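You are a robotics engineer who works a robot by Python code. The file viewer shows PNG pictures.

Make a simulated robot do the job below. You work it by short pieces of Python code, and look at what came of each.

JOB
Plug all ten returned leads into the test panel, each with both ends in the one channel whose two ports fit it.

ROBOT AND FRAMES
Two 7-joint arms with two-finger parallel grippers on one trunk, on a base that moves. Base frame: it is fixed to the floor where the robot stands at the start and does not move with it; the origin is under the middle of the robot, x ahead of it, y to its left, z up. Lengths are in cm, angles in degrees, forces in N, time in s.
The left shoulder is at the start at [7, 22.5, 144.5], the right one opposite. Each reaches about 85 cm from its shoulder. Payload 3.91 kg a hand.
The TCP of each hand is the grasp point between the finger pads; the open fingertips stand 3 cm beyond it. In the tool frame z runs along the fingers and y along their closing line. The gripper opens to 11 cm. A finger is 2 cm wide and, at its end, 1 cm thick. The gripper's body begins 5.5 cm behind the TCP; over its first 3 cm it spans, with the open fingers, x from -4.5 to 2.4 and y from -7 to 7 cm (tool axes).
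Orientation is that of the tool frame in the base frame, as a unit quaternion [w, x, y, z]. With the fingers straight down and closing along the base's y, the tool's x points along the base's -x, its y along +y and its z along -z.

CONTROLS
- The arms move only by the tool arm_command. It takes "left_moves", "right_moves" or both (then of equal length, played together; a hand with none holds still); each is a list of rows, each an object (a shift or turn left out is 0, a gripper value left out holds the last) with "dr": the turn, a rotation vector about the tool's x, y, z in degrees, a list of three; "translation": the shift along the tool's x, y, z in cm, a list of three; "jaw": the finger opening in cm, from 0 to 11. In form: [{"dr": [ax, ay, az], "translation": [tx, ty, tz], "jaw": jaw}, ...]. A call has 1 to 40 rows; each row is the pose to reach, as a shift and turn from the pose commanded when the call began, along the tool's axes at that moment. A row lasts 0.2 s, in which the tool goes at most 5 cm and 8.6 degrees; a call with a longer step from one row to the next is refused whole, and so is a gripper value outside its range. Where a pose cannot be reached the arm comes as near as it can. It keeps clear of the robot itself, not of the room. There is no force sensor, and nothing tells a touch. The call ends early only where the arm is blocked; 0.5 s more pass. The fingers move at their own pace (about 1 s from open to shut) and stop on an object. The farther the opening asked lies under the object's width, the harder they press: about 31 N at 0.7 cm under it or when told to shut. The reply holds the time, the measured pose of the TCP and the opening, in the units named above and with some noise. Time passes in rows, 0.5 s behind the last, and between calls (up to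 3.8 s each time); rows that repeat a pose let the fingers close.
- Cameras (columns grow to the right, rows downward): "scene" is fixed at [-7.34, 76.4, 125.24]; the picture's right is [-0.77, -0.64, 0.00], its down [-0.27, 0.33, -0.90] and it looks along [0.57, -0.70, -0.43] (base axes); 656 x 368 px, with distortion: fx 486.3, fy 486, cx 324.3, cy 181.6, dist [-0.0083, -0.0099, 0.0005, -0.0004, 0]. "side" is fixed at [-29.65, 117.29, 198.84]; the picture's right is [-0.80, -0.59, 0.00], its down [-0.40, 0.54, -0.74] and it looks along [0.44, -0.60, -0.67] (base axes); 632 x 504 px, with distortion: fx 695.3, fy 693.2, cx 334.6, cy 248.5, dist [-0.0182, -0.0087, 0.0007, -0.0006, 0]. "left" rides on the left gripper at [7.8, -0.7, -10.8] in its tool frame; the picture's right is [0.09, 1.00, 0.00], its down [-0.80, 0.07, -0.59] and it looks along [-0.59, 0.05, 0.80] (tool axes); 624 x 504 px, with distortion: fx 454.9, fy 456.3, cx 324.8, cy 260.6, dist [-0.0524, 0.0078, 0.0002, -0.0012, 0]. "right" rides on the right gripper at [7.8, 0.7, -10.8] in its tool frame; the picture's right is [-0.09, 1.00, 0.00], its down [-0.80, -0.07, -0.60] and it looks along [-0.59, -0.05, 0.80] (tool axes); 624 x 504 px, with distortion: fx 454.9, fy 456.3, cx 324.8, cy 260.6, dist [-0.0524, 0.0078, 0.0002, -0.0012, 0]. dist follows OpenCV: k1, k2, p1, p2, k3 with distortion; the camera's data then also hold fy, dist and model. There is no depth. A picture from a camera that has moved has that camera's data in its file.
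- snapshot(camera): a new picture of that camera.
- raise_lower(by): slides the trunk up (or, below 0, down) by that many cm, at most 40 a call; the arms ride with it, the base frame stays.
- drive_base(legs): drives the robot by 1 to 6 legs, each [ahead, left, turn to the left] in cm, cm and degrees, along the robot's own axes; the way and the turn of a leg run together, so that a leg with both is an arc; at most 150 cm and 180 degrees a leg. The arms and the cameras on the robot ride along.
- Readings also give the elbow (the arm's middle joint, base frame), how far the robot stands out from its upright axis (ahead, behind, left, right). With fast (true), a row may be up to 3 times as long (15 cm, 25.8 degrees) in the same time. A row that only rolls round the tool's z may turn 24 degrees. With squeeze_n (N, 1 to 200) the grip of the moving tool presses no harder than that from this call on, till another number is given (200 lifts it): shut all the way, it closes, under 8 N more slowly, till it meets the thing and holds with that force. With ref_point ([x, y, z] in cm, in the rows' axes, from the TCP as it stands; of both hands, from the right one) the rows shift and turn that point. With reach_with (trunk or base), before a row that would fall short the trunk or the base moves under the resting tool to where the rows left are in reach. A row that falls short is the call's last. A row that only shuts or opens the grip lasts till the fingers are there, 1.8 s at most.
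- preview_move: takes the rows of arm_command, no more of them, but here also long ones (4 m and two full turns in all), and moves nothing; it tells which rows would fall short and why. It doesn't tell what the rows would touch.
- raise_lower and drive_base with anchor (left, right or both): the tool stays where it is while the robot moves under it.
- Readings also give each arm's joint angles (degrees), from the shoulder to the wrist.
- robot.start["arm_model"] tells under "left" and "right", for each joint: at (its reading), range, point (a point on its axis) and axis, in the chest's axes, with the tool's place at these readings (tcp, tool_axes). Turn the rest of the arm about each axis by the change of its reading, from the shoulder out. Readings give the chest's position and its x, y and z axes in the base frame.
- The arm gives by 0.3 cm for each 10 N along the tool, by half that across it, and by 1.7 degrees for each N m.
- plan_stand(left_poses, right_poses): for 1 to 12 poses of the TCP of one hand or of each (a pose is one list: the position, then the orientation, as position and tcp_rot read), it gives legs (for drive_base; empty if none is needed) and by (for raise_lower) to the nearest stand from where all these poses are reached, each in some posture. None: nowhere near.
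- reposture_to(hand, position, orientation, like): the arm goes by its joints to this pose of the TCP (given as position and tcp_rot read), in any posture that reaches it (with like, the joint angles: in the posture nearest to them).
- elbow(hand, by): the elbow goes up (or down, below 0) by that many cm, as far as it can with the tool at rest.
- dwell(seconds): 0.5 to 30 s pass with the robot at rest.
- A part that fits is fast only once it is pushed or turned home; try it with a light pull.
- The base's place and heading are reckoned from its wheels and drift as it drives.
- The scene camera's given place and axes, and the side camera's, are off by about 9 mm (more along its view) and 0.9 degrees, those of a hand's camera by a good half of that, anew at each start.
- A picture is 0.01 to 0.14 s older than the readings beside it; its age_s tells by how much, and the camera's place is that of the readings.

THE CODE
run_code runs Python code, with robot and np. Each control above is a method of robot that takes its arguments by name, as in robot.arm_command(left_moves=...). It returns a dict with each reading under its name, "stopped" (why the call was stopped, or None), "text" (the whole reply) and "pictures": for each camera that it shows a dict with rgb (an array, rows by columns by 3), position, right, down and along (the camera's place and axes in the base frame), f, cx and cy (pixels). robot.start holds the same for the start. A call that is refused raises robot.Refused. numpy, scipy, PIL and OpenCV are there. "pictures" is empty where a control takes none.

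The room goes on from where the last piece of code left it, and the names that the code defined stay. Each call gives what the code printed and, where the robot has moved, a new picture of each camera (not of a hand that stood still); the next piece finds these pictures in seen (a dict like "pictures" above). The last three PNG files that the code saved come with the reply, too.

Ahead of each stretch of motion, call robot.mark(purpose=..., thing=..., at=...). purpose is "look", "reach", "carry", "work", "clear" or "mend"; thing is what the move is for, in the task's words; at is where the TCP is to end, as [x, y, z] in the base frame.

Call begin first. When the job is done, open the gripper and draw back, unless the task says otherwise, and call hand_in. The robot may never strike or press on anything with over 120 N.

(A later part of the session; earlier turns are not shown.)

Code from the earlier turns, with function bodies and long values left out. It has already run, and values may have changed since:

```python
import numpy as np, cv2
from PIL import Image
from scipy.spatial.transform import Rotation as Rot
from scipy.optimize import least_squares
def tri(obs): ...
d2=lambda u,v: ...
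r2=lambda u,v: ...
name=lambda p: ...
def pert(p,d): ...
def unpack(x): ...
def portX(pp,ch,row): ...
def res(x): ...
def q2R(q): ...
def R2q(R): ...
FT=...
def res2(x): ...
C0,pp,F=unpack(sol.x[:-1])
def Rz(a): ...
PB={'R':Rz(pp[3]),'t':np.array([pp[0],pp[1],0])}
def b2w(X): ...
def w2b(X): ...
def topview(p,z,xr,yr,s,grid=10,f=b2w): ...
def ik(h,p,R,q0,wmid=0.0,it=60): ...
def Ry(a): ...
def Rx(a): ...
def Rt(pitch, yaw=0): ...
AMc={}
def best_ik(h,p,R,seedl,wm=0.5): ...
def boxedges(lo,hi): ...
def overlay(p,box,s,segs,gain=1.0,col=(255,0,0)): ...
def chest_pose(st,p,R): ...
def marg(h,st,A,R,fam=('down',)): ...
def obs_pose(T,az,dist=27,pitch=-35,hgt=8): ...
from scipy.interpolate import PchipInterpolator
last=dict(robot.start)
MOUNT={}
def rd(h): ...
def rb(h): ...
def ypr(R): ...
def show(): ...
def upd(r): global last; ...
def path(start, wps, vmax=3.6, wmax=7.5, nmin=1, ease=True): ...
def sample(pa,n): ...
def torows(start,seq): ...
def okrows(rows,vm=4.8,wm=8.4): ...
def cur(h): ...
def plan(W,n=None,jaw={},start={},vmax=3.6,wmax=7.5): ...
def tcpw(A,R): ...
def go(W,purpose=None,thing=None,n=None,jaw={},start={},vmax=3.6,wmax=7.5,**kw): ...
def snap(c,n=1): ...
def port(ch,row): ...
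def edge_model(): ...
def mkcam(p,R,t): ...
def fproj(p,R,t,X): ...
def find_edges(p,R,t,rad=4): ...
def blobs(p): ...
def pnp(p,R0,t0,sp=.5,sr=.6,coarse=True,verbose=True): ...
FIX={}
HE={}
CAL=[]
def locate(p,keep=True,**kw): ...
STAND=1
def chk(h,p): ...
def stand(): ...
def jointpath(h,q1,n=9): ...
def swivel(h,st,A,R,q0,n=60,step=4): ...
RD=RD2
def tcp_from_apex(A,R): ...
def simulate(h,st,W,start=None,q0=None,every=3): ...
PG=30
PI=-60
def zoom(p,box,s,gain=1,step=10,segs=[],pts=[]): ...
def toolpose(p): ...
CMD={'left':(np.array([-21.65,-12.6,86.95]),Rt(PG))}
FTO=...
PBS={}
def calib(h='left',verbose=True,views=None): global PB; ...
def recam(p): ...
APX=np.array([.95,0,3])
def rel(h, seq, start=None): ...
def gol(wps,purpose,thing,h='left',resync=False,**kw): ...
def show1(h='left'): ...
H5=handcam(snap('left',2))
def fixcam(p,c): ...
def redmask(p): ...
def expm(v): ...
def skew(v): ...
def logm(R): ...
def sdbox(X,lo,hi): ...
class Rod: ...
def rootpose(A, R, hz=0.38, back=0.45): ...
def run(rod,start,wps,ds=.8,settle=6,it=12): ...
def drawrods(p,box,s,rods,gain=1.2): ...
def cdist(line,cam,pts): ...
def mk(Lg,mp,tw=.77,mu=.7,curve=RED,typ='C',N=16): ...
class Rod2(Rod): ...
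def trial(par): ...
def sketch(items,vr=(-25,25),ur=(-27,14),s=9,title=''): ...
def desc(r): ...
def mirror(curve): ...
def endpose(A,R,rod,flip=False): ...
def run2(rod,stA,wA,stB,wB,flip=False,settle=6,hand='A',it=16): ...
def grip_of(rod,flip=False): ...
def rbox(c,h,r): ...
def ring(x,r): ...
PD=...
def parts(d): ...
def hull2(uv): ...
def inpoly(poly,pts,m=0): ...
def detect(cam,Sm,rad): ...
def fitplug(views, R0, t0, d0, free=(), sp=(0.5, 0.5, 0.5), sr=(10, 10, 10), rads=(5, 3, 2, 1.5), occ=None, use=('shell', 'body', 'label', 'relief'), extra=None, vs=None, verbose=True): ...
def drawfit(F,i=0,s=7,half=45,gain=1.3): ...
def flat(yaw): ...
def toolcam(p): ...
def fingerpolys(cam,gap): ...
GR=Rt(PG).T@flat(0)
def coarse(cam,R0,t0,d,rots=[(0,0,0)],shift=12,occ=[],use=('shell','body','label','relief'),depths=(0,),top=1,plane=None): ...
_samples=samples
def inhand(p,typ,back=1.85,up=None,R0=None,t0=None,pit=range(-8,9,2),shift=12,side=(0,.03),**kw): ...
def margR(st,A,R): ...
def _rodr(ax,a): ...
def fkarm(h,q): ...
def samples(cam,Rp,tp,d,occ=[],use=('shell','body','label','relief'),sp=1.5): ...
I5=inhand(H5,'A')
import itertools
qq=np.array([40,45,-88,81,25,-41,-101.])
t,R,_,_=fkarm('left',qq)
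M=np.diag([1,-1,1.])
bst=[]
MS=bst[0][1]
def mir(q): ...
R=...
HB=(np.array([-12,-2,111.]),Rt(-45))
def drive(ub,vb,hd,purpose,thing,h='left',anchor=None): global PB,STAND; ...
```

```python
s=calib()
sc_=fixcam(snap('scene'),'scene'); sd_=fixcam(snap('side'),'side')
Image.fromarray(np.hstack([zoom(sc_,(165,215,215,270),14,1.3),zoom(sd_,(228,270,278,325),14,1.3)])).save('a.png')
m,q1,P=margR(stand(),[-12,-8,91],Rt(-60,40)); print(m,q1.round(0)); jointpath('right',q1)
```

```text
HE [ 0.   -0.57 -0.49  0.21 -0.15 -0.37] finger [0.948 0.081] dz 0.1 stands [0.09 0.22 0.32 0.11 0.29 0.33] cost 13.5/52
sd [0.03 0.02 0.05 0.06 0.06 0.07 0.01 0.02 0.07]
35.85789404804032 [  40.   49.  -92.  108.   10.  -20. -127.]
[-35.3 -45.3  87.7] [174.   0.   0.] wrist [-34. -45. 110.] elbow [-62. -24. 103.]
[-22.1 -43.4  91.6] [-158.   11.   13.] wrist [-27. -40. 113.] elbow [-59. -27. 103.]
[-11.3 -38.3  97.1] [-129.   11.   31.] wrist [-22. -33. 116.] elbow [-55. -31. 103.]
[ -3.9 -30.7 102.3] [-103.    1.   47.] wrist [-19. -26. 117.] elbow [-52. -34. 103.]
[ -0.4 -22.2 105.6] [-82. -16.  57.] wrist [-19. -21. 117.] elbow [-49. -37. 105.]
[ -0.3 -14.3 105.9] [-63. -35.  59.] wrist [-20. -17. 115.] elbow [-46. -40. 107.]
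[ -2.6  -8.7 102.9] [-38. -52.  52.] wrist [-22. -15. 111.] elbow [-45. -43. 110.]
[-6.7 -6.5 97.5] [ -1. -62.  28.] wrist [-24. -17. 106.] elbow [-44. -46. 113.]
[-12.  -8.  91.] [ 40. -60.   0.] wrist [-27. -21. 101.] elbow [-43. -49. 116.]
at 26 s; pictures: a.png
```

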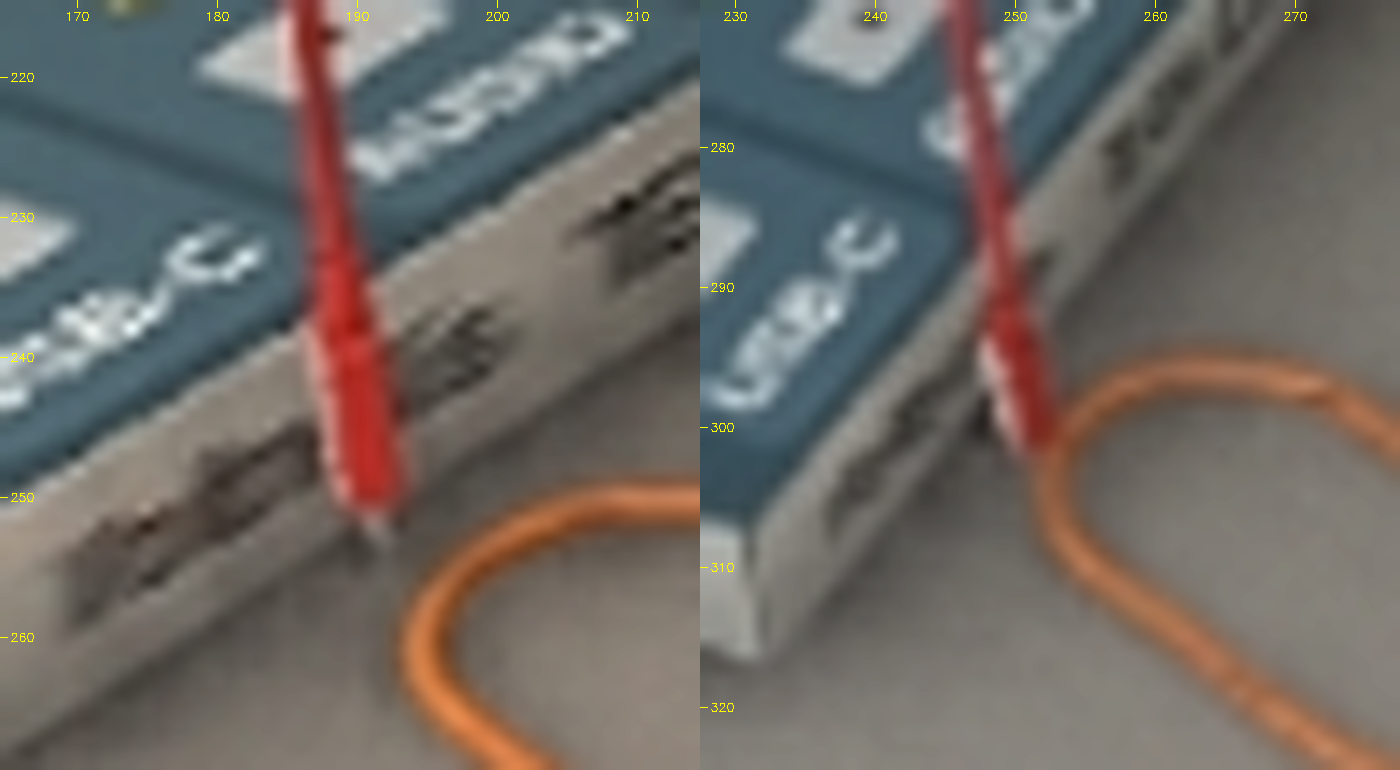

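```python
Xr=tri([(FIX['scene'],[189.6,239]),(FIX['side'],[249.7,293.5])]); Xf=tri([(FIX['scene'],[191,250.7]),(FIX['side'],[251.8,301.2])]); print(Xr,Xf)
def Rypr(e): return Rot.from_euler('ZYX',e,degrees=True).as_matrix()@RD
def path(start,wps,vmax=3.6,wmax=7.5,**k):
    P=[start]+list(wps); X=np.array([p[0] for p in P],float); e=np.degrees(np.unwrap(np.radians([ypr(p[1]) for p in P]),axis=0))
    d=[max(np.linalg.norm(X[i+1]-X[i])/vmax,np.degrees(np.linalg.norm(Rot.from_matrix(P[i+1][1]@P[i][1].T).as_rotvec()))/wmax,1e-3) for i in range(len(P)-1)]
    s=np.r_[0,np.cumsum(d)]; fe=PchipInterpolator(s,e); R0=P[0][1]
    return s,PchipInterpolator(s,X),(lambda x:Rot.from_matrix(Rypr(fe(x))@R0.T).as_rotvec()),R0
def W_(wps): return [(np.array(a,float),R) for a,R in wps]
def move(W,purpose,thing,check=True,dry=False,n=None,jaw={},vmax=3.6,wmax=7.5,resync=(),**kw):
    W={h:W_(w) for h,w in W.items()}
    for h in resync: CMD[h]=cur(h)
    m=plan(W,n,jaw,CMD,vmax,wmax); N=len(list(m.values())[0])
    if check or dry:
        tx=robot.preview_move(**m)['text']
        if dry or 'every row is in reach' not in tx or 'short' in tx:
            print('rows',N,tx)
            if dry: return
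            raise RuntimeError('not moved')
    h=list(W)[0]; robot.mark(purpose=purpose,thing=thing,at=tcpw(*W[h][-1]))
    r=upd(robot.arm_command(**m,**kw))
    for h in W: CMD[h]=W[h][-1]
    if r['stopped']:
        print('STOPPED',r['text'])
        for h in W: CMD[h]=cur(h)
    for h in W: show1(h)
    return r
c=(Xr[0]+Xf[0])/2; hov=c+Rz(55)@np.array([-7,0,2.])
WR=[([-27,-36,92],Rt(-5,-110)),([-19,-22,93],Rt(-30,-25)),(hov,Rt(-58,55))]
print(hov); move({'right':WR},'reach','',dry=True,jaw={'right':(3.4,10)},wmax=8)
simulate('right',stand(),W_(WR),every=4)
```

```text
(array([-6.518, -0.346, 83.958]), [array([ 0.2, -0.2]), array([-0.1,  0.1])]) (array([-7.356,  0.394, 82.458]), [array([ 0.4, -0.3]), array([-0.2,  0.2])])
[-10.952  -5.71   85.208]
rows 33 right hand would fall short: row 24 (row 24: the arm would meet the robot's body; short by 1.0 cm and 252.0 degrees; another posture of the arm reaches the last pose; with reach_with the robot looks for a place from which the rows are in reach)
0 [-35. -45.  88.] [177.  -0.  -0.] e0.0 m11 [-18, -2, 25, 121, 23, -104, -50] elb [-62. -25. 103.] wr [-34. -45. 110.]
4 [-32. -42.  90.] [-155.   -1.   -0.] e0.0 m 6 [-18, 4, 15, 123, 23, -109, -67] elb [-62. -28. 103.] wr [-30. -41. 112.]
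8 [-29. -38.  92.] [-126.   -3.   -0.] e0.0 m 3 [-15, 7, 6, 124, 15, -112, -79] elb [-61. -30. 103.] wr [-27. -36. 113.]
12 [-26. -34.  92.] [-98.  -7.   0.] e0.0 m 3 [-12, 11, -3, 124, 7, -112, -90] elb [-60. -31. 103.] wr [-25. -31. 114.]
16 [-23. -30.  93.] [-70. -14.   0.] e0.0 m 7 [-9, 17, -16, 124, -2, -108, -95] elb [-58. -34. 104.] wr [-25. -24. 114.]
20 [-21. -25.  93.] [-42. -24.  -0.] e0.0 m16 [-5, 27, -29, 125, -14, -99, -95] elb [-57. -39. 105.] wr [-28. -18. 113.]
24 [-18. -20.  93.] [-14. -34.  -0.] e0.0 m19 [8, 40, -45, 125, -31, -82, -86] elb [-52. -45. 109.] wr [-30. -17. 111.]
28 [-15. -15.  91.] [ 13. -43.   0.] e0.0 m23 [44, 52, -92, 121, -2, -56, -101] elb [-43. -50. 118.] wr [-30. -18. 106.]
32 [-12.  -9.  87.] [ 41. -53.  -0.] e0.0 m39 [42, 47, -92, 105, 2, -22, -123] elb [-43. -48. 116.] wr [-26. -21. 100.]
35 [-11.  -6.  85.] [ 55. -58.  -0.] e0.0 m44 [45, 41, -95, 91, 0, -2, -128] elb [-40. -46. 115.] wr [-22. -21.  96.]
at 26 s; pictures: scene, side
```

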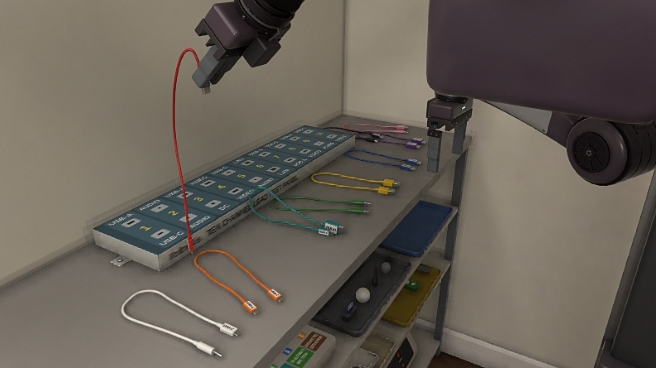

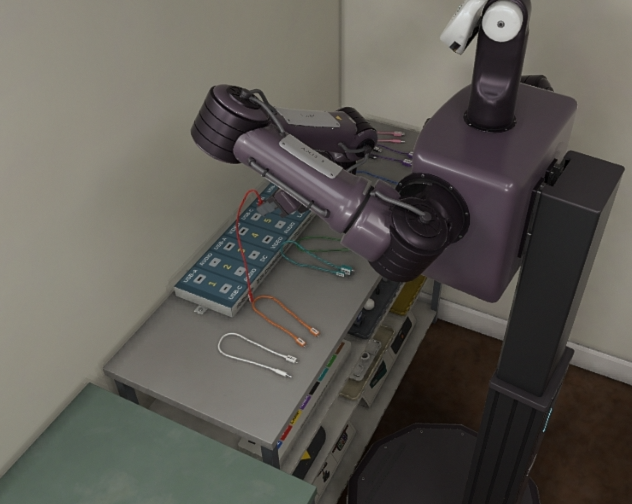

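```python
def torows(start,seq):
    t0=start[0]-start[1]@APX; R0=start[1]; out=[]; prev=np.zeros(3)
    for A,R,_ in seq:
        rv=np.degrees(Rot.from_matrix(R0.T@R).as_rotvec()); n=np.linalg.norm(rv)
        if n>90:
            alt=rv*(1-360/n)
            if np.linalg.norm(alt-prev)<np.linalg.norm(rv-prev): rv=alt
        prev=rv; out.append({'translation':(R0.T@(A-R@APX-t0)).round(4).tolist(),'dr':rv.round(3).tolist()})
    return out
for zc in(132.5,136,139,142):
    st=(-59,0,-6,zc); s='%.0f'%zc
    for A,R in[([-12,0,116],Rt(-45)),([-16,0,117],Rt(-30)),([-16,5,117],Rt(-30,-40)),([7,3,85],Rt(PI)),([7,-3,85],Rt(PI)),([-23,5,80.2],Rt(PG)),([-23,15,80.2],Rt(PG))]:
        s+=' L%5.1f'%marg('left',st,A,R,('out','up'))[0]
    for A,R in[([-8,0,89],Rt(PI,55)),([0,3,85],Rt(PI)),([0,-3,85],Rt(PI)),([7,-3,85],Rt(PI))]: s+=' R%5.1f'%margR(st,A,R)[0]
    print(s)
hov=c+Rz(55)@np.array([-7,0,2.])+[0,0,5]
WR=[([-27,-36,93],Rt(-5,-110)),([-19,-22,94],Rt(-30,-25)),(hov,Rt(-58,55))]
move({'right':WR},'reach','',dry=True,jaw={'right':(3.4,10)},wmax=8)
for T in[([-9,-2,115.5],Rt(-46)),([-10.6,-2,115.5],Rt(-40))]: move({'left':[T]},'','',dry=True)
```

```text
132 L 12.2 L 13.6 L  6.4 L 45.9 L 36.0 L 14.3 L 12.8 R 47.8 R 26.2 R 36.5 R 29.4
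136 L 12.3 L 14.5 L  6.0 L 41.5 L 31.4 L 13.9 L 13.2 R 46.8 R 22.3 R 32.8 R 24.3
139 L 12.0 L 15.0 L  6.4 L 36.9 L 26.0 L 13.3 L 13.5 R 46.5 R 17.7 R 28.8 R 17.8
142 L 11.2 L 15.1 L  7.5 L 30.7 L 17.6 L 12.8 L 13.6 R 46.5 R 10.9 R 23.6 R  4.7
rows 33 every row is in reach
rows 3 every row is in reach
rows 3 every row is in reach
at 26 s; pictures: scene, side
```

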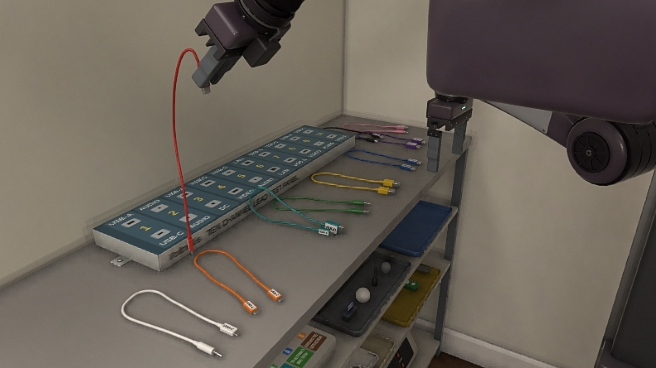

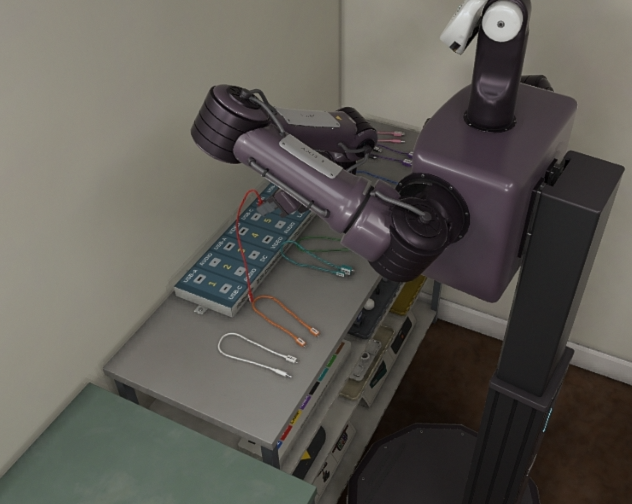

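```python
move({'right':WR,'left':[([-10.3,-2,115.5],Rt(-45))]},'reach','red lead, USB-C plug',jaw={'right':(3.4,10)},wmax=8)
pR=snap('right',3); q=locate(pR,sp=1,sr=1); ql=locate(snap('left',2))
```

```text
right apex [-11.09  -5.59  90.44] ypr [ 54.9 -58.    0.1] cmd [-10.95  -5.71  90.21] gap 3.45 q [52, 46, -98, 102, -2, -7, -124] elbow [-39. -48. 119.] t 33.6 zc 132.46
left apex [-10.37  -1.87 115.57] ypr [ -0.1 -45.4  -0.3] cmd [-10.3  -2.  115.5] gap 1.45 q [135, 12, -118, 130, -72, -16, 30] elbow [-28.  21. 153.] t 33.6 zc 132.46
pnp right n 157 / 157 plates 5 rms 0.15 dx [-0.05  0.1   0.15 -0.32 -0.47 -0.45 -0.13] sd [0.021 0.049 0.047]
pnp left n 359 / 359 plates 12 rms 0.12 dx [ 0.04 -0.05 -0.15  0.06 -0.11  0.04 -0.09] sd [0.095 0.065 0.058]
at 34 s; pictures: scene, right, left, side
```

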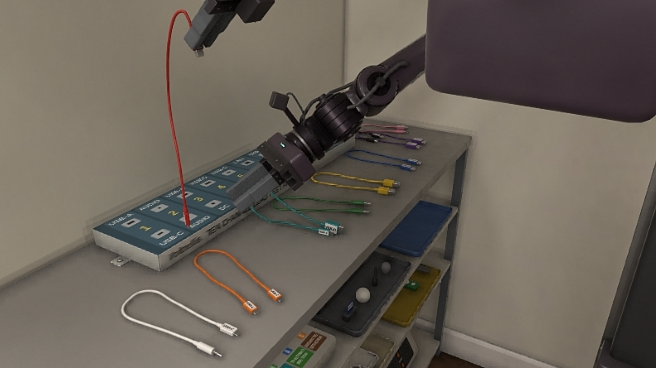

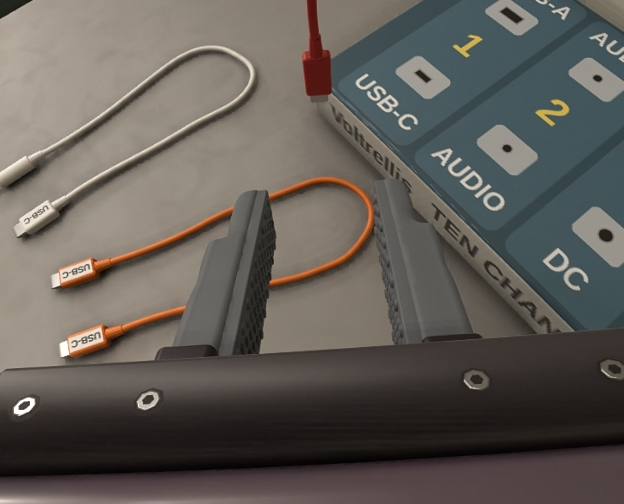

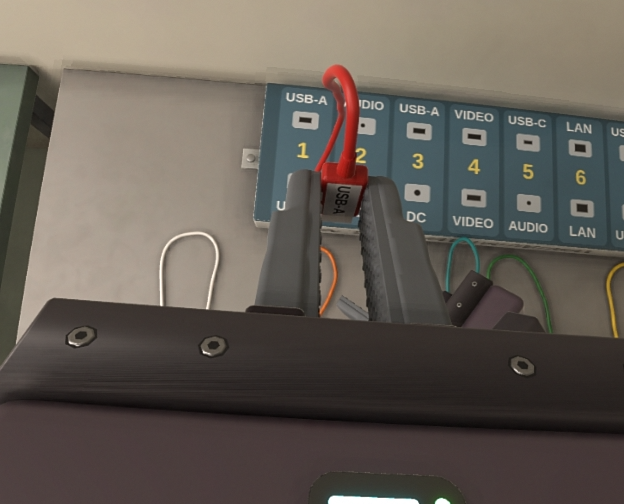

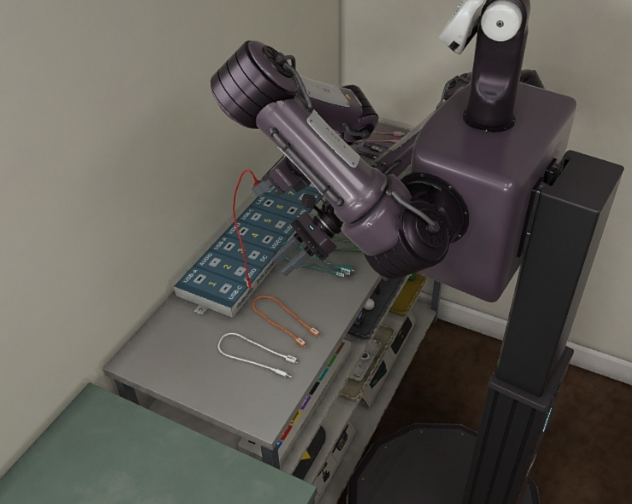

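```python
QR=CAL[-2]; print(QR['cam'])
Image.fromarray(np.hstack([zoom(pR,(240,170,300,260),9,1.5),zoom(pR,(355,160,415,250),9,1.5),zoom(pR,(290,25,350,115),9,1.5)])).save('a.png')
sc_=fixcam(snap('scene'),'scene'); sd_=fixcam(snap('side'),'side')
Image.fromarray(np.hstack([zoom(sc_,(165,195,205,235),14,1.3),zoom(sd_,(228,258,268,298),14,1.3)])).save('b.png')
```

```text
right
at 34 s; pictures: a.png, b.png
```

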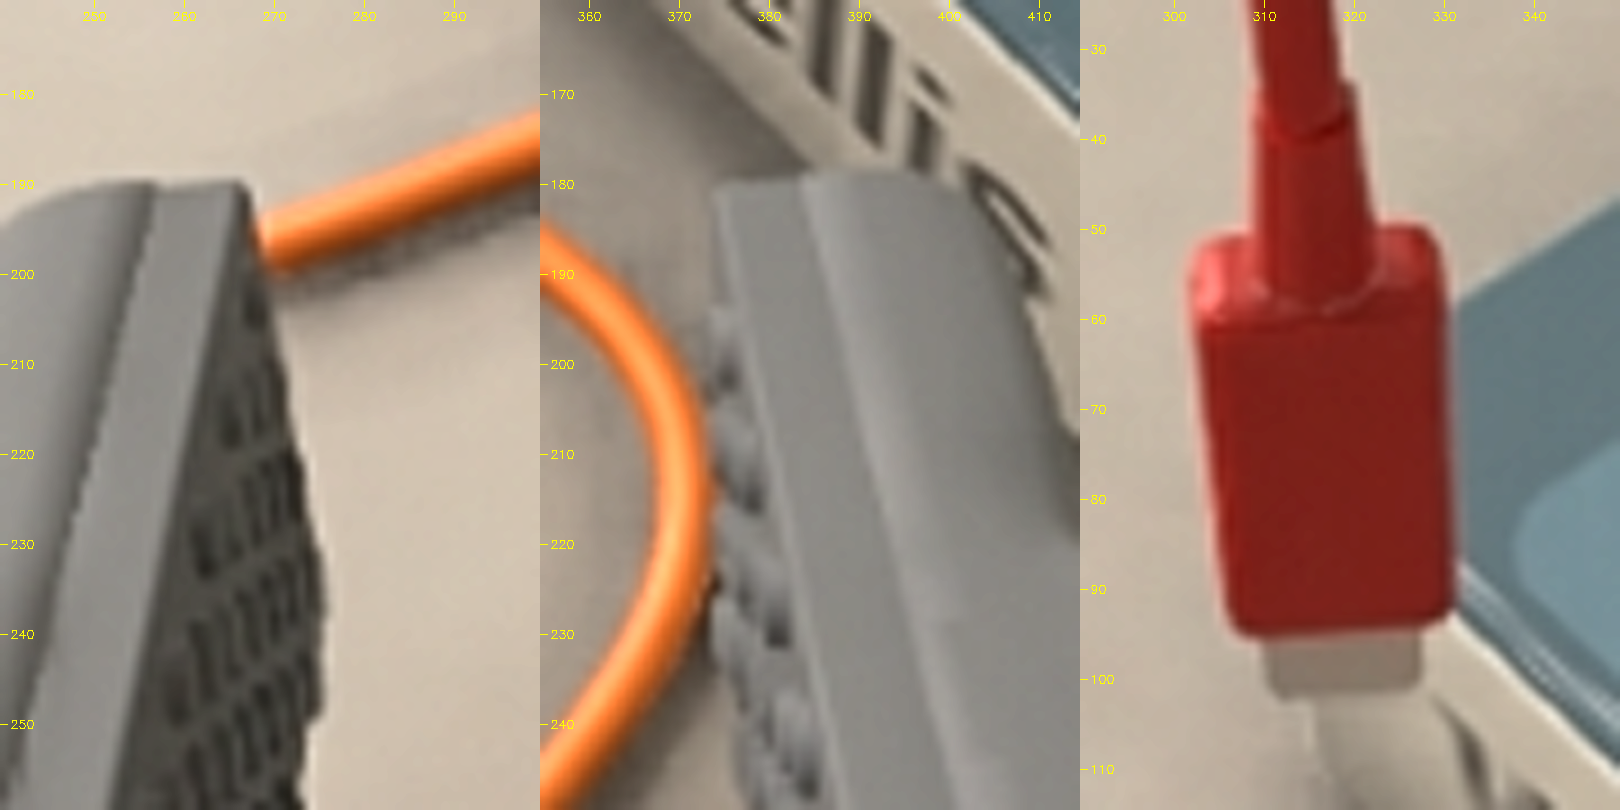

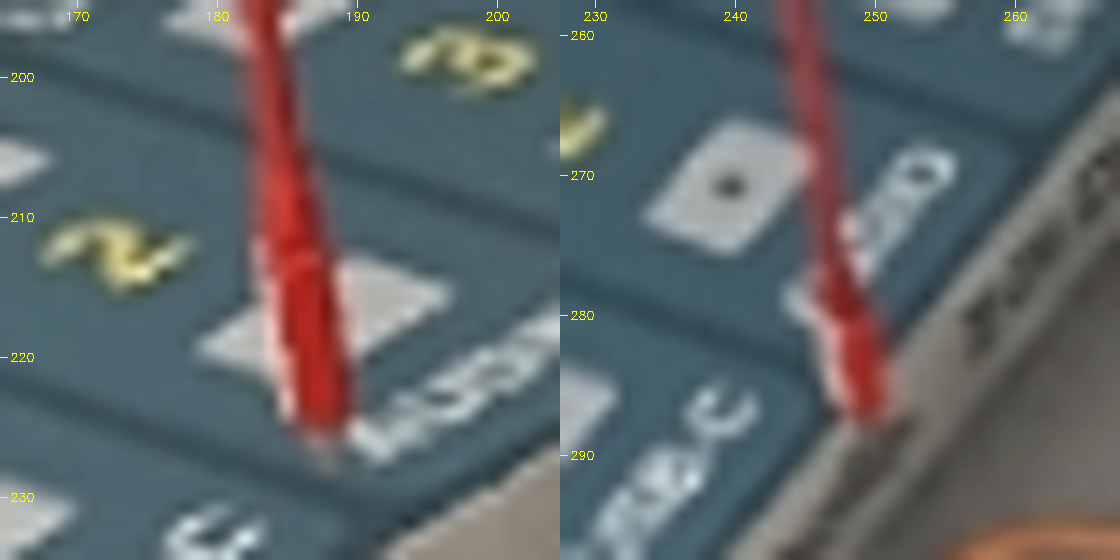

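```python
FTO['right']=[(sx,sy,11.0,uv) for (sx,sy),uv in FT['right']]+[(1,-1,3.45,(266.6,189.6)),(1,1,3.45,(373.6,180.2))]
def calib(verbose=True):
    global PB
    V=CAL; sts=sorted(set(q['stand'] for q in V)); TP=[toolpose(q) for q in V]; hs=('left','right'); cm={h:[q for q in V if q['cam']==h][0] for h in hs}
    def un(x):
        H={h:(Rot.from_rotvec(np.radians(x[6*i+3:6*i+6])).as_matrix()@MOUNT[h][0],MOUNT[h][1]+x[6*i:6*i+3]) for i,h in enumerate(hs)}
        B={s:(Rz(pp[3]+x[15+3*i+2]),np.array([pp[0]+x[15+3*i],pp[1]+x[15+3*i+1],x[14]])) for i,s in enumerate(sts)}
        return H,B
    Rq=np.array([q['R'] for q in V]); tq=np.array([q['position'] for q in V]); sd=np.array([q['sd'] for q in V]); Tt=np.array([t for t,R in TP]); TR_=np.array([R for t,R in TP])
    def f(x):
        H,B=un(x); r=[x[:12]/.5,[(x[12]-.93)/.1,(x[13]-.05)/.05]]
        for h in hs:
            r.append(((fproj(cm[h],*H[h],[[sx*x[12],sy*(g/2+x[13]),3] for sx,sy,g,uv in FTO[h]])-[o[3] for o in FTO[h]])/.5).ravel())
        Rb=np.array([B[q['stand']][0].T for q in V]); tb=np.array([B[q['stand']][1] for q in V]); Rh=np.array([H[q['cam']][0] for q in V]); th=np.array([H[q['cam']][1] for q in V])
        tc=np.einsum('kij,kj->ki',Rb,Tt+np.einsum('kij,kj->ki',TR_,th)-tb)
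        r.append(((tc-tq)/np.hypot(.08,sd[:,:3])).ravel()); r.append((np.degrees(logm(Rb@TR_@Rh@Rq.transpose(0,2,1)))/np.hypot(.12,sd[:,3:6])).ravel())
        return np.concatenate(r)
    s=least_squares(f,np.r_[np.zeros(12),.93,.05,0,np.zeros(3*len(sts))],loss='soft_l1',f_scale=2); H,B=un(s.x); HE.update(H)
    for k,v in B.items(): PBS[k]={'R':v[0],'t':v[1]}
    if STAND in PBS: PB=PBS[STAND]
    if verbose: print('HE L',s.x[:6].round(2),'R',s.x[6:12].round(2),'finger',s.x[12:14].round(3),'dz',s.x[14].round(2),'stand',s.x[15:].round(2)[-3:],'cost %.1f/%d'%(2*s.cost,len(s.fun)))
    return s
s=calib()
def dirframe(a,n):
    a=np.array(a,float)/np.linalg.norm(a); n=np.array(n,float)-a*(a@n); n/=np.linalg.norm(n); return np.c_[a,np.cross(n,a),n]
Xr=tri([(FIX['scene'],[186,213.5]),(FIX['side'],[247.6,280.5]),(QR,[315.5,55])]); Xf=tri([(FIX['scene'],[187.4,224.5]),(FIX['side'],[249.5,287.3]),(QR,[318.3,90])]); print(Xr,Xf)
dn=dict(PD['C'],wl=0)
F=fitplug([QR,sc_,sd_],dirframe(Xf[0]-Xr[0],Rz(55)@[-1,0,0]),Xf[0],dn,vs=.06,sr=(20,10,10),rads=(3,2,1.5))
def gripfor(F,back=1.8,up=.1,pg=None):
    R=F['R']@flat(0).T@Rt(PG if pg is None else pg); return F['ts'][0]-F['R']@np.array([back,0,up]),R
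A,R=gripfor(F); print(F['ts'],A,ypr(R))
Image.fromarray(np.hstack([drawfit(F,0,6,40),drawfit(F,1,16,15),drawfit(F,2,16,15)])).save('a.png')
```

```text
HE L [-0.01 -0.56 -0.49  0.2  -0.12 -0.32] R [ 0.15  0.05  0.09 -0.23 -0.07  0.31] finger [0.952 0.077] dz 0.13 stand [0.03 0.23 0.24] cost 23.5/82
(array([-6.862,  0.218, 88.936]), [array([-0.7, -0.2]), array([-0. , -0.3]), array([-1.3,  2.9])]) (array([-7.001,  0.217, 86.944]), [array([0. , 0.3]), array([-0.6, -0.6]), array([-2.3,  2.5])])
fit n 149 chi 0.63 dx [-0.09  0.12 -0.01 -0.19  1.95  1.13] sd [0.06 0.06 0.05 1.64 0.66 0.3 ] {}
[array([-6.88 ,  0.184, 87.007]), array([-6.9  ,  0.137, 87.036]), array([-6.892,  0.151, 87.028])] [-6.761  0.237 88.805] [ 51.547 -59.562   4.253]
at 34 s; pictures: a.png
```

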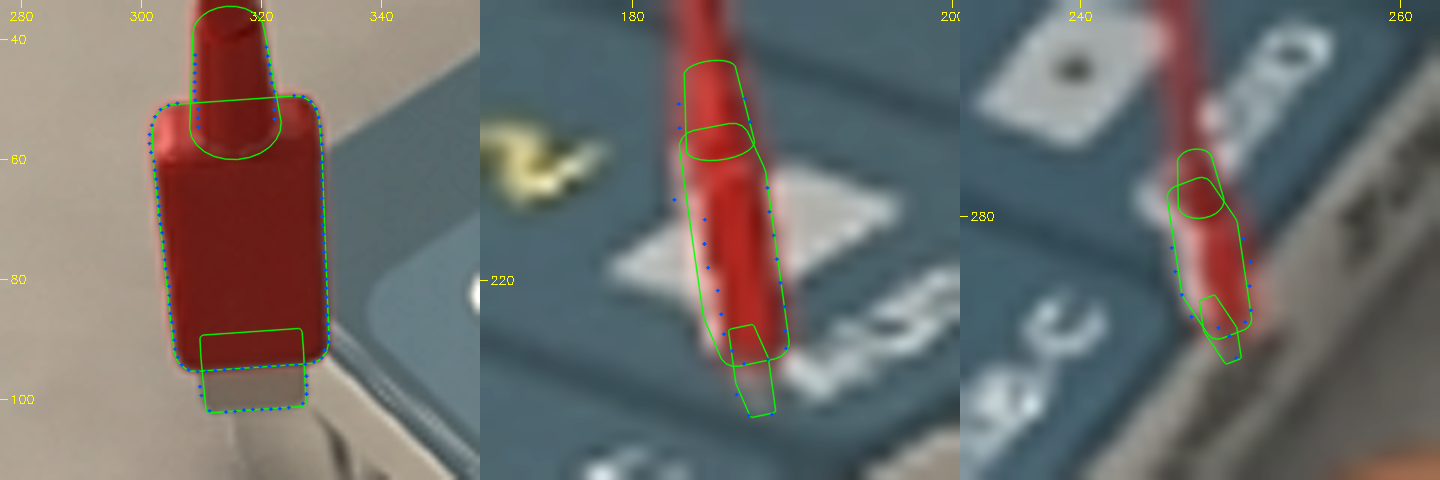

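```python
def actual(q):
    h=q['cam']; R=q['R']@HE[h][0].T; t=q['position']-R@HE[h][1]; return t+R@APX,R
def closerows(m,h,jaw=0,hold=1):
    r=m[h+'_moves']; l={k:v for k,v in r[-1].items() if k!='jaw'}
    r+= [dict(l) for i in range(hold)]+[dict(l,jaw=jaw)]
    for k in m:
        while len(m[k])<len(r): m[k].append({a:b for a,b in m[k][-1].items() if a!='jaw'})
    return m
def grasp(h,wps,thing,vmax=2.0,wmax=6,jaw=0,jaw0=None,**kw):
    W={h:W_(wps)}; m=closerows(plan(W,None,{h:jaw0} if jaw0 else {},CMD,vmax,wmax),h,jaw)
    tx=robot.preview_move(**m)['text']
    if 'every row is in reach' not in tx or 'short' in tx: print(tx); raise RuntimeError('not moved')
    robot.mark(purpose='reach',thing=thing,at=tcpw(*W[h][-1])); r=upd(robot.arm_command(**m,**kw)); CMD[h]=W[h][-1]
    if r['stopped']: print('STOPPED',r['text'])
    show1(h)
PD['Cb']=dn
CMD['right']=actual(QR); print(CMD['right'][0],ypr(CMD['right'][1]))
A,R=gripfor(F,1.85,.42)
grasp('right',[(A,R)],'red lead, USB-C plug')
pR=snap('right',3); QR=locate(pR); IR=inhand(pR,'Cb',up=.42)
Image.fromarray(drawfit(IR,0,8,gain=1.6)).save('a.png')
```

```text
[-10.854  -5.553  90.299] [ 55.148 -58.001   0.005]
right apex [-6.78  0.56 88.73] ypr [ 51.7 -59.2   4.3] cmd [-6.58  0.5  88.85] gap 1.07 q [52, 32, -96, 88, -3, -5, -121] elbow [-36. -43. 116.] t 36.0 zc 132.46
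pnp right n 108 / 108 plates 3 rms 0.20 dx [ 0.04  0.12 -0.   -0.14 -0.24 -0.14 -0.16] sd [0.026 0.071 0.044]
fit n 59 chi 0.60 dx [-0.13  0.02  0.07 -0.25  0.96 -0.2 ] sd [0.16 0.02 0.08 0.78 0.71 0.39] {}
in hand: front/side/up [ 1.67  -0.005  0.398] rot [-0.25  0.96 -0.2 ] tip [ 2.292 -0.007  0.388] coarse 0.152 (0, 0, 0)
at 36 s; pictures: scene, right, side, a.png
```

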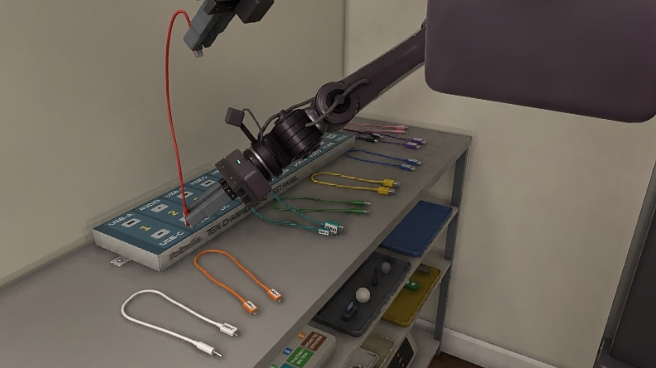

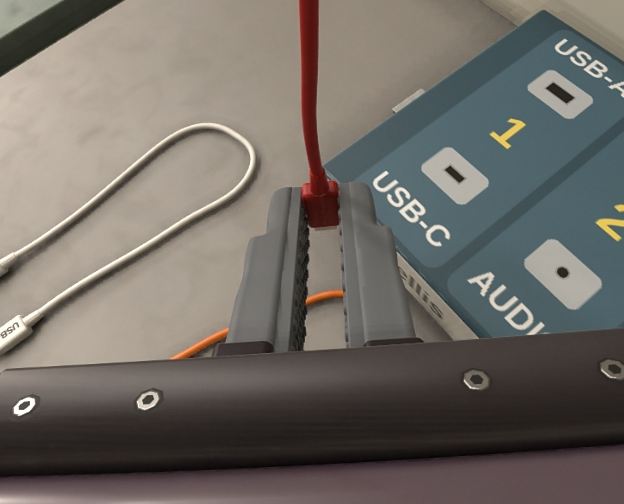

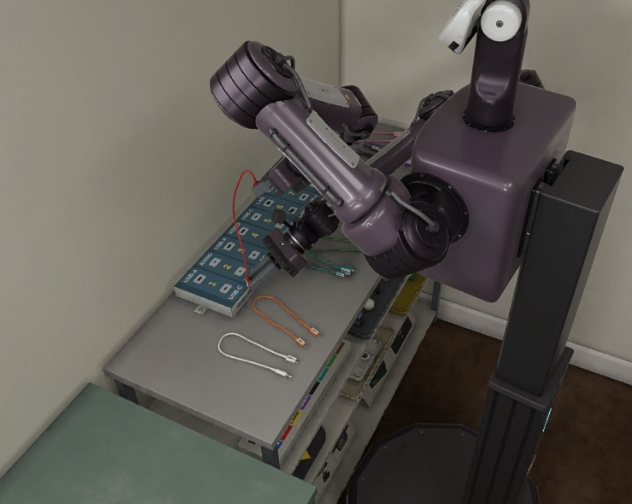

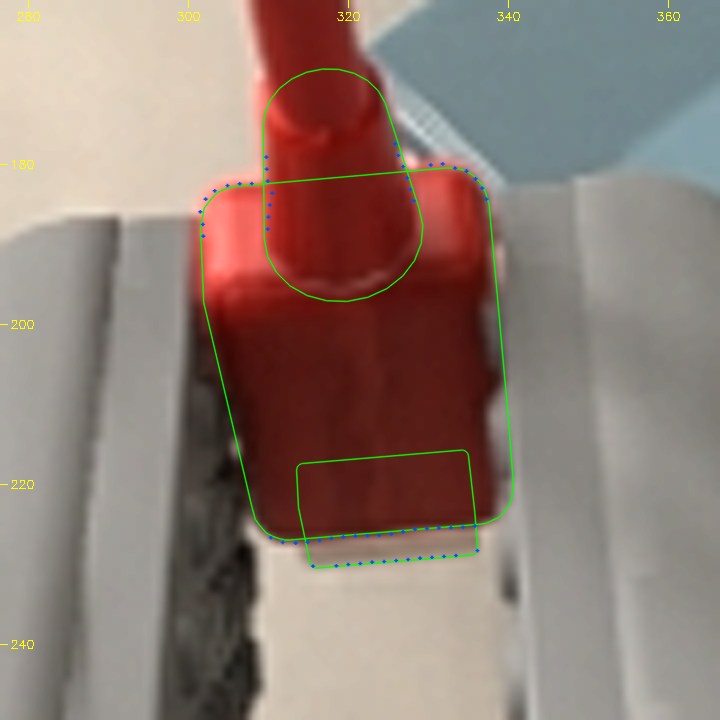

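```python
A,R=actual(QR); print('from the world pose before closing',GR.T@(R.T@(F['ts'][0]-A)))
VERT=dirframe([0,0,-1],[-1,0,0])
def pose_for(I,tip,yaw=0):
    R=Rz(yaw)@VERT@I['R'].T; return np.array(tip,float)-R@(I['tip']-APX),R
IL=I5; CMD['right']=(A,R); CMD['left']=actual(ql)
hv=pose_for(IL,port(1,1)+[-.3,0,1.0]); print(hv[0],ypr(hv[1]))
W={'left':[([-3,0,104],Rt(-55)),(hv[0]+[-1,0,4],hv[1]),hv],'right':[([-6,-10,91],Rt(PI,45)),([-3,-14,91],Rt(PI,40))]}
move(W,'carry','red lead, USB-A plug',dry=True,vmax=2.5)
simulate('left',stand(),W_(W['left']),every=2)
```

```text
from the world pose before closing [1.698 0.094 0.432]
[ 7.14   0.007 86.827] [ -0.758 -60.196   0.146]
rows 15 every row is in reach
0 [-10.  -1. 114.] [  0. -47.  -0.] e0.0 m12 [132, 12, -120, 129, -72, -20, 29] elb [-26.  21. 152.] wr [-26.  -1. 129.]
2 [ -6.  -0. 109.] [  0. -52.  -0.] e0.0 m11 [119, 12, -125, 123, -73, -38, 27] elb [-23.  20. 146.] wr [-24.  -0. 122.]
4 [ -3.   0. 104.] [ -0. -55.   0.] e0.0 m12 [98, 21, -119, 113, -72, -57, 11] elb [-20.  24. 136.] wr [-21.  -0. 115.]
6 [ 1.  0. 98.] [ -0. -58.   0.] e0.0 m32 [83, 30, -115, 104, -38, -67, -30] elb [-21.  29. 129.] wr [-18.   0. 109.]
8 [ 5.  0. 93.] [ -1. -60.   0.] e0.0 m28 [76, 28, -119, 91, -8, -64, -55] elb [-22.  28. 125.] wr [-14.   0. 103.]
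10 [ 7.  0. 88.] [ -1. -60.   0.] e0.0 m36 [61, 26, -111, 79, 11, -58, -78] elb [-24.  27. 119.] wr [-13.   0.  98.]
11 [ 7.  0. 87.] [ -1. -60.   0.] e0.0 m41 [56, 26, -106, 76, 17, -56, -86] elb [-26.  27. 116.] wr [-12.   0.  97.]
at 36 s; pictures: scene, side
```

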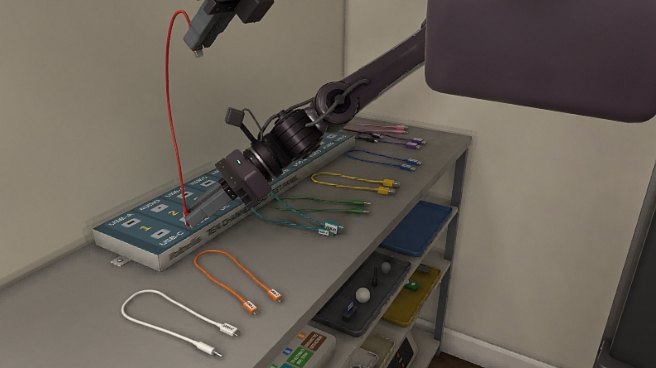

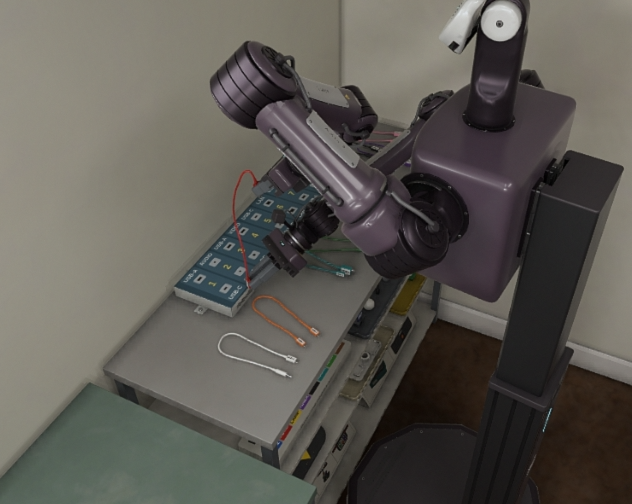

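```python
move(W,'carry','red lead, USB-A plug',check=False,vmax=2.5)
pL=snap('left',3); QL=locate(pL); pR=snap('right',3); QR=locate(pR)
def world(Q,I):
    A,R=actual(Q); t=A-R@APX; return R@I['R'],t+R@I['t'],t+R@I['tip']
def tilt(Rw): return np.degrees(Rot.from_matrix(Rw@VERT.T).as_rotvec())
I=inhand(pL,'A',R0=IL['R'],t0=IL['t'],shift=0,rads=(1.5,1.5))
for J in(IL,I):
    Rw,tw,tip=world(QL,J); print('tip-port',(tip-port(1,1)).round(3),'tilt',tilt(Rw).round(2))
Rw,tw,tip=world(QL,IL)
Image.fromarray(np.hstack([drawfit(dict(views=[Q],R=Rw,ts=[tw],d=PD['A']),0,s_,h_,1.4) for Q,s_,h_ in((QL,6,55),(QR,11,30))])).save('a.png')
```

```text
left apex [ 6.75  0.15 86.79] ypr [ -0.4 -59.7   0.2] cmd [ 7.14  0.01 86.83] gap 1.45 q [79, 14, -135, 78, -14, -57, -32] elbow [-20.  21. 125.] t 39.6 zc 132.27
right apex [ -3.07 -14.08  90.98] ypr [ 39.4 -60.1   1. ] cmd [ -3. -14.  91.] gap 1.07 q [52, 49, -94, 96, 3, -8, -116] elbow [-40. -49. 119.] t 39.6 zc 132.27
pnp left n 59 / 59 plates 3 rms 0.08 dx [-0.18 -0.11 -0.12  0.39 -0.92  0.14 -0.02] sd [0.159 0.138 0.189]
pnp right n 214 / 214 plates 9 rms 0.15 dx [ 0.03  0.06  0.1   0.01  0.01 -0.06 -0.23] sd [0.022 0.027 0.027]
fit n 140 chi 0.48 dx [ 0.08  0.   -0.01 -0.06 -0.55  0.05] sd [0.05 0.01 0.03 0.44 0.19 0.22] {}
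in hand: front/side/up [1.917 0.016 0.232] rot [-0.69 -0.74  0.12] tip [2.706 0.018 0.242] coarse 0.000 None
tip-port [-0.568  0.172  0.917] tilt [ 0.43 -0.5   0.47]
tip-port [-0.561  0.168  0.838] tilt [0.38 0.05 0.53]
at 40 s; pictures: scene, right, left, side, a.png
```

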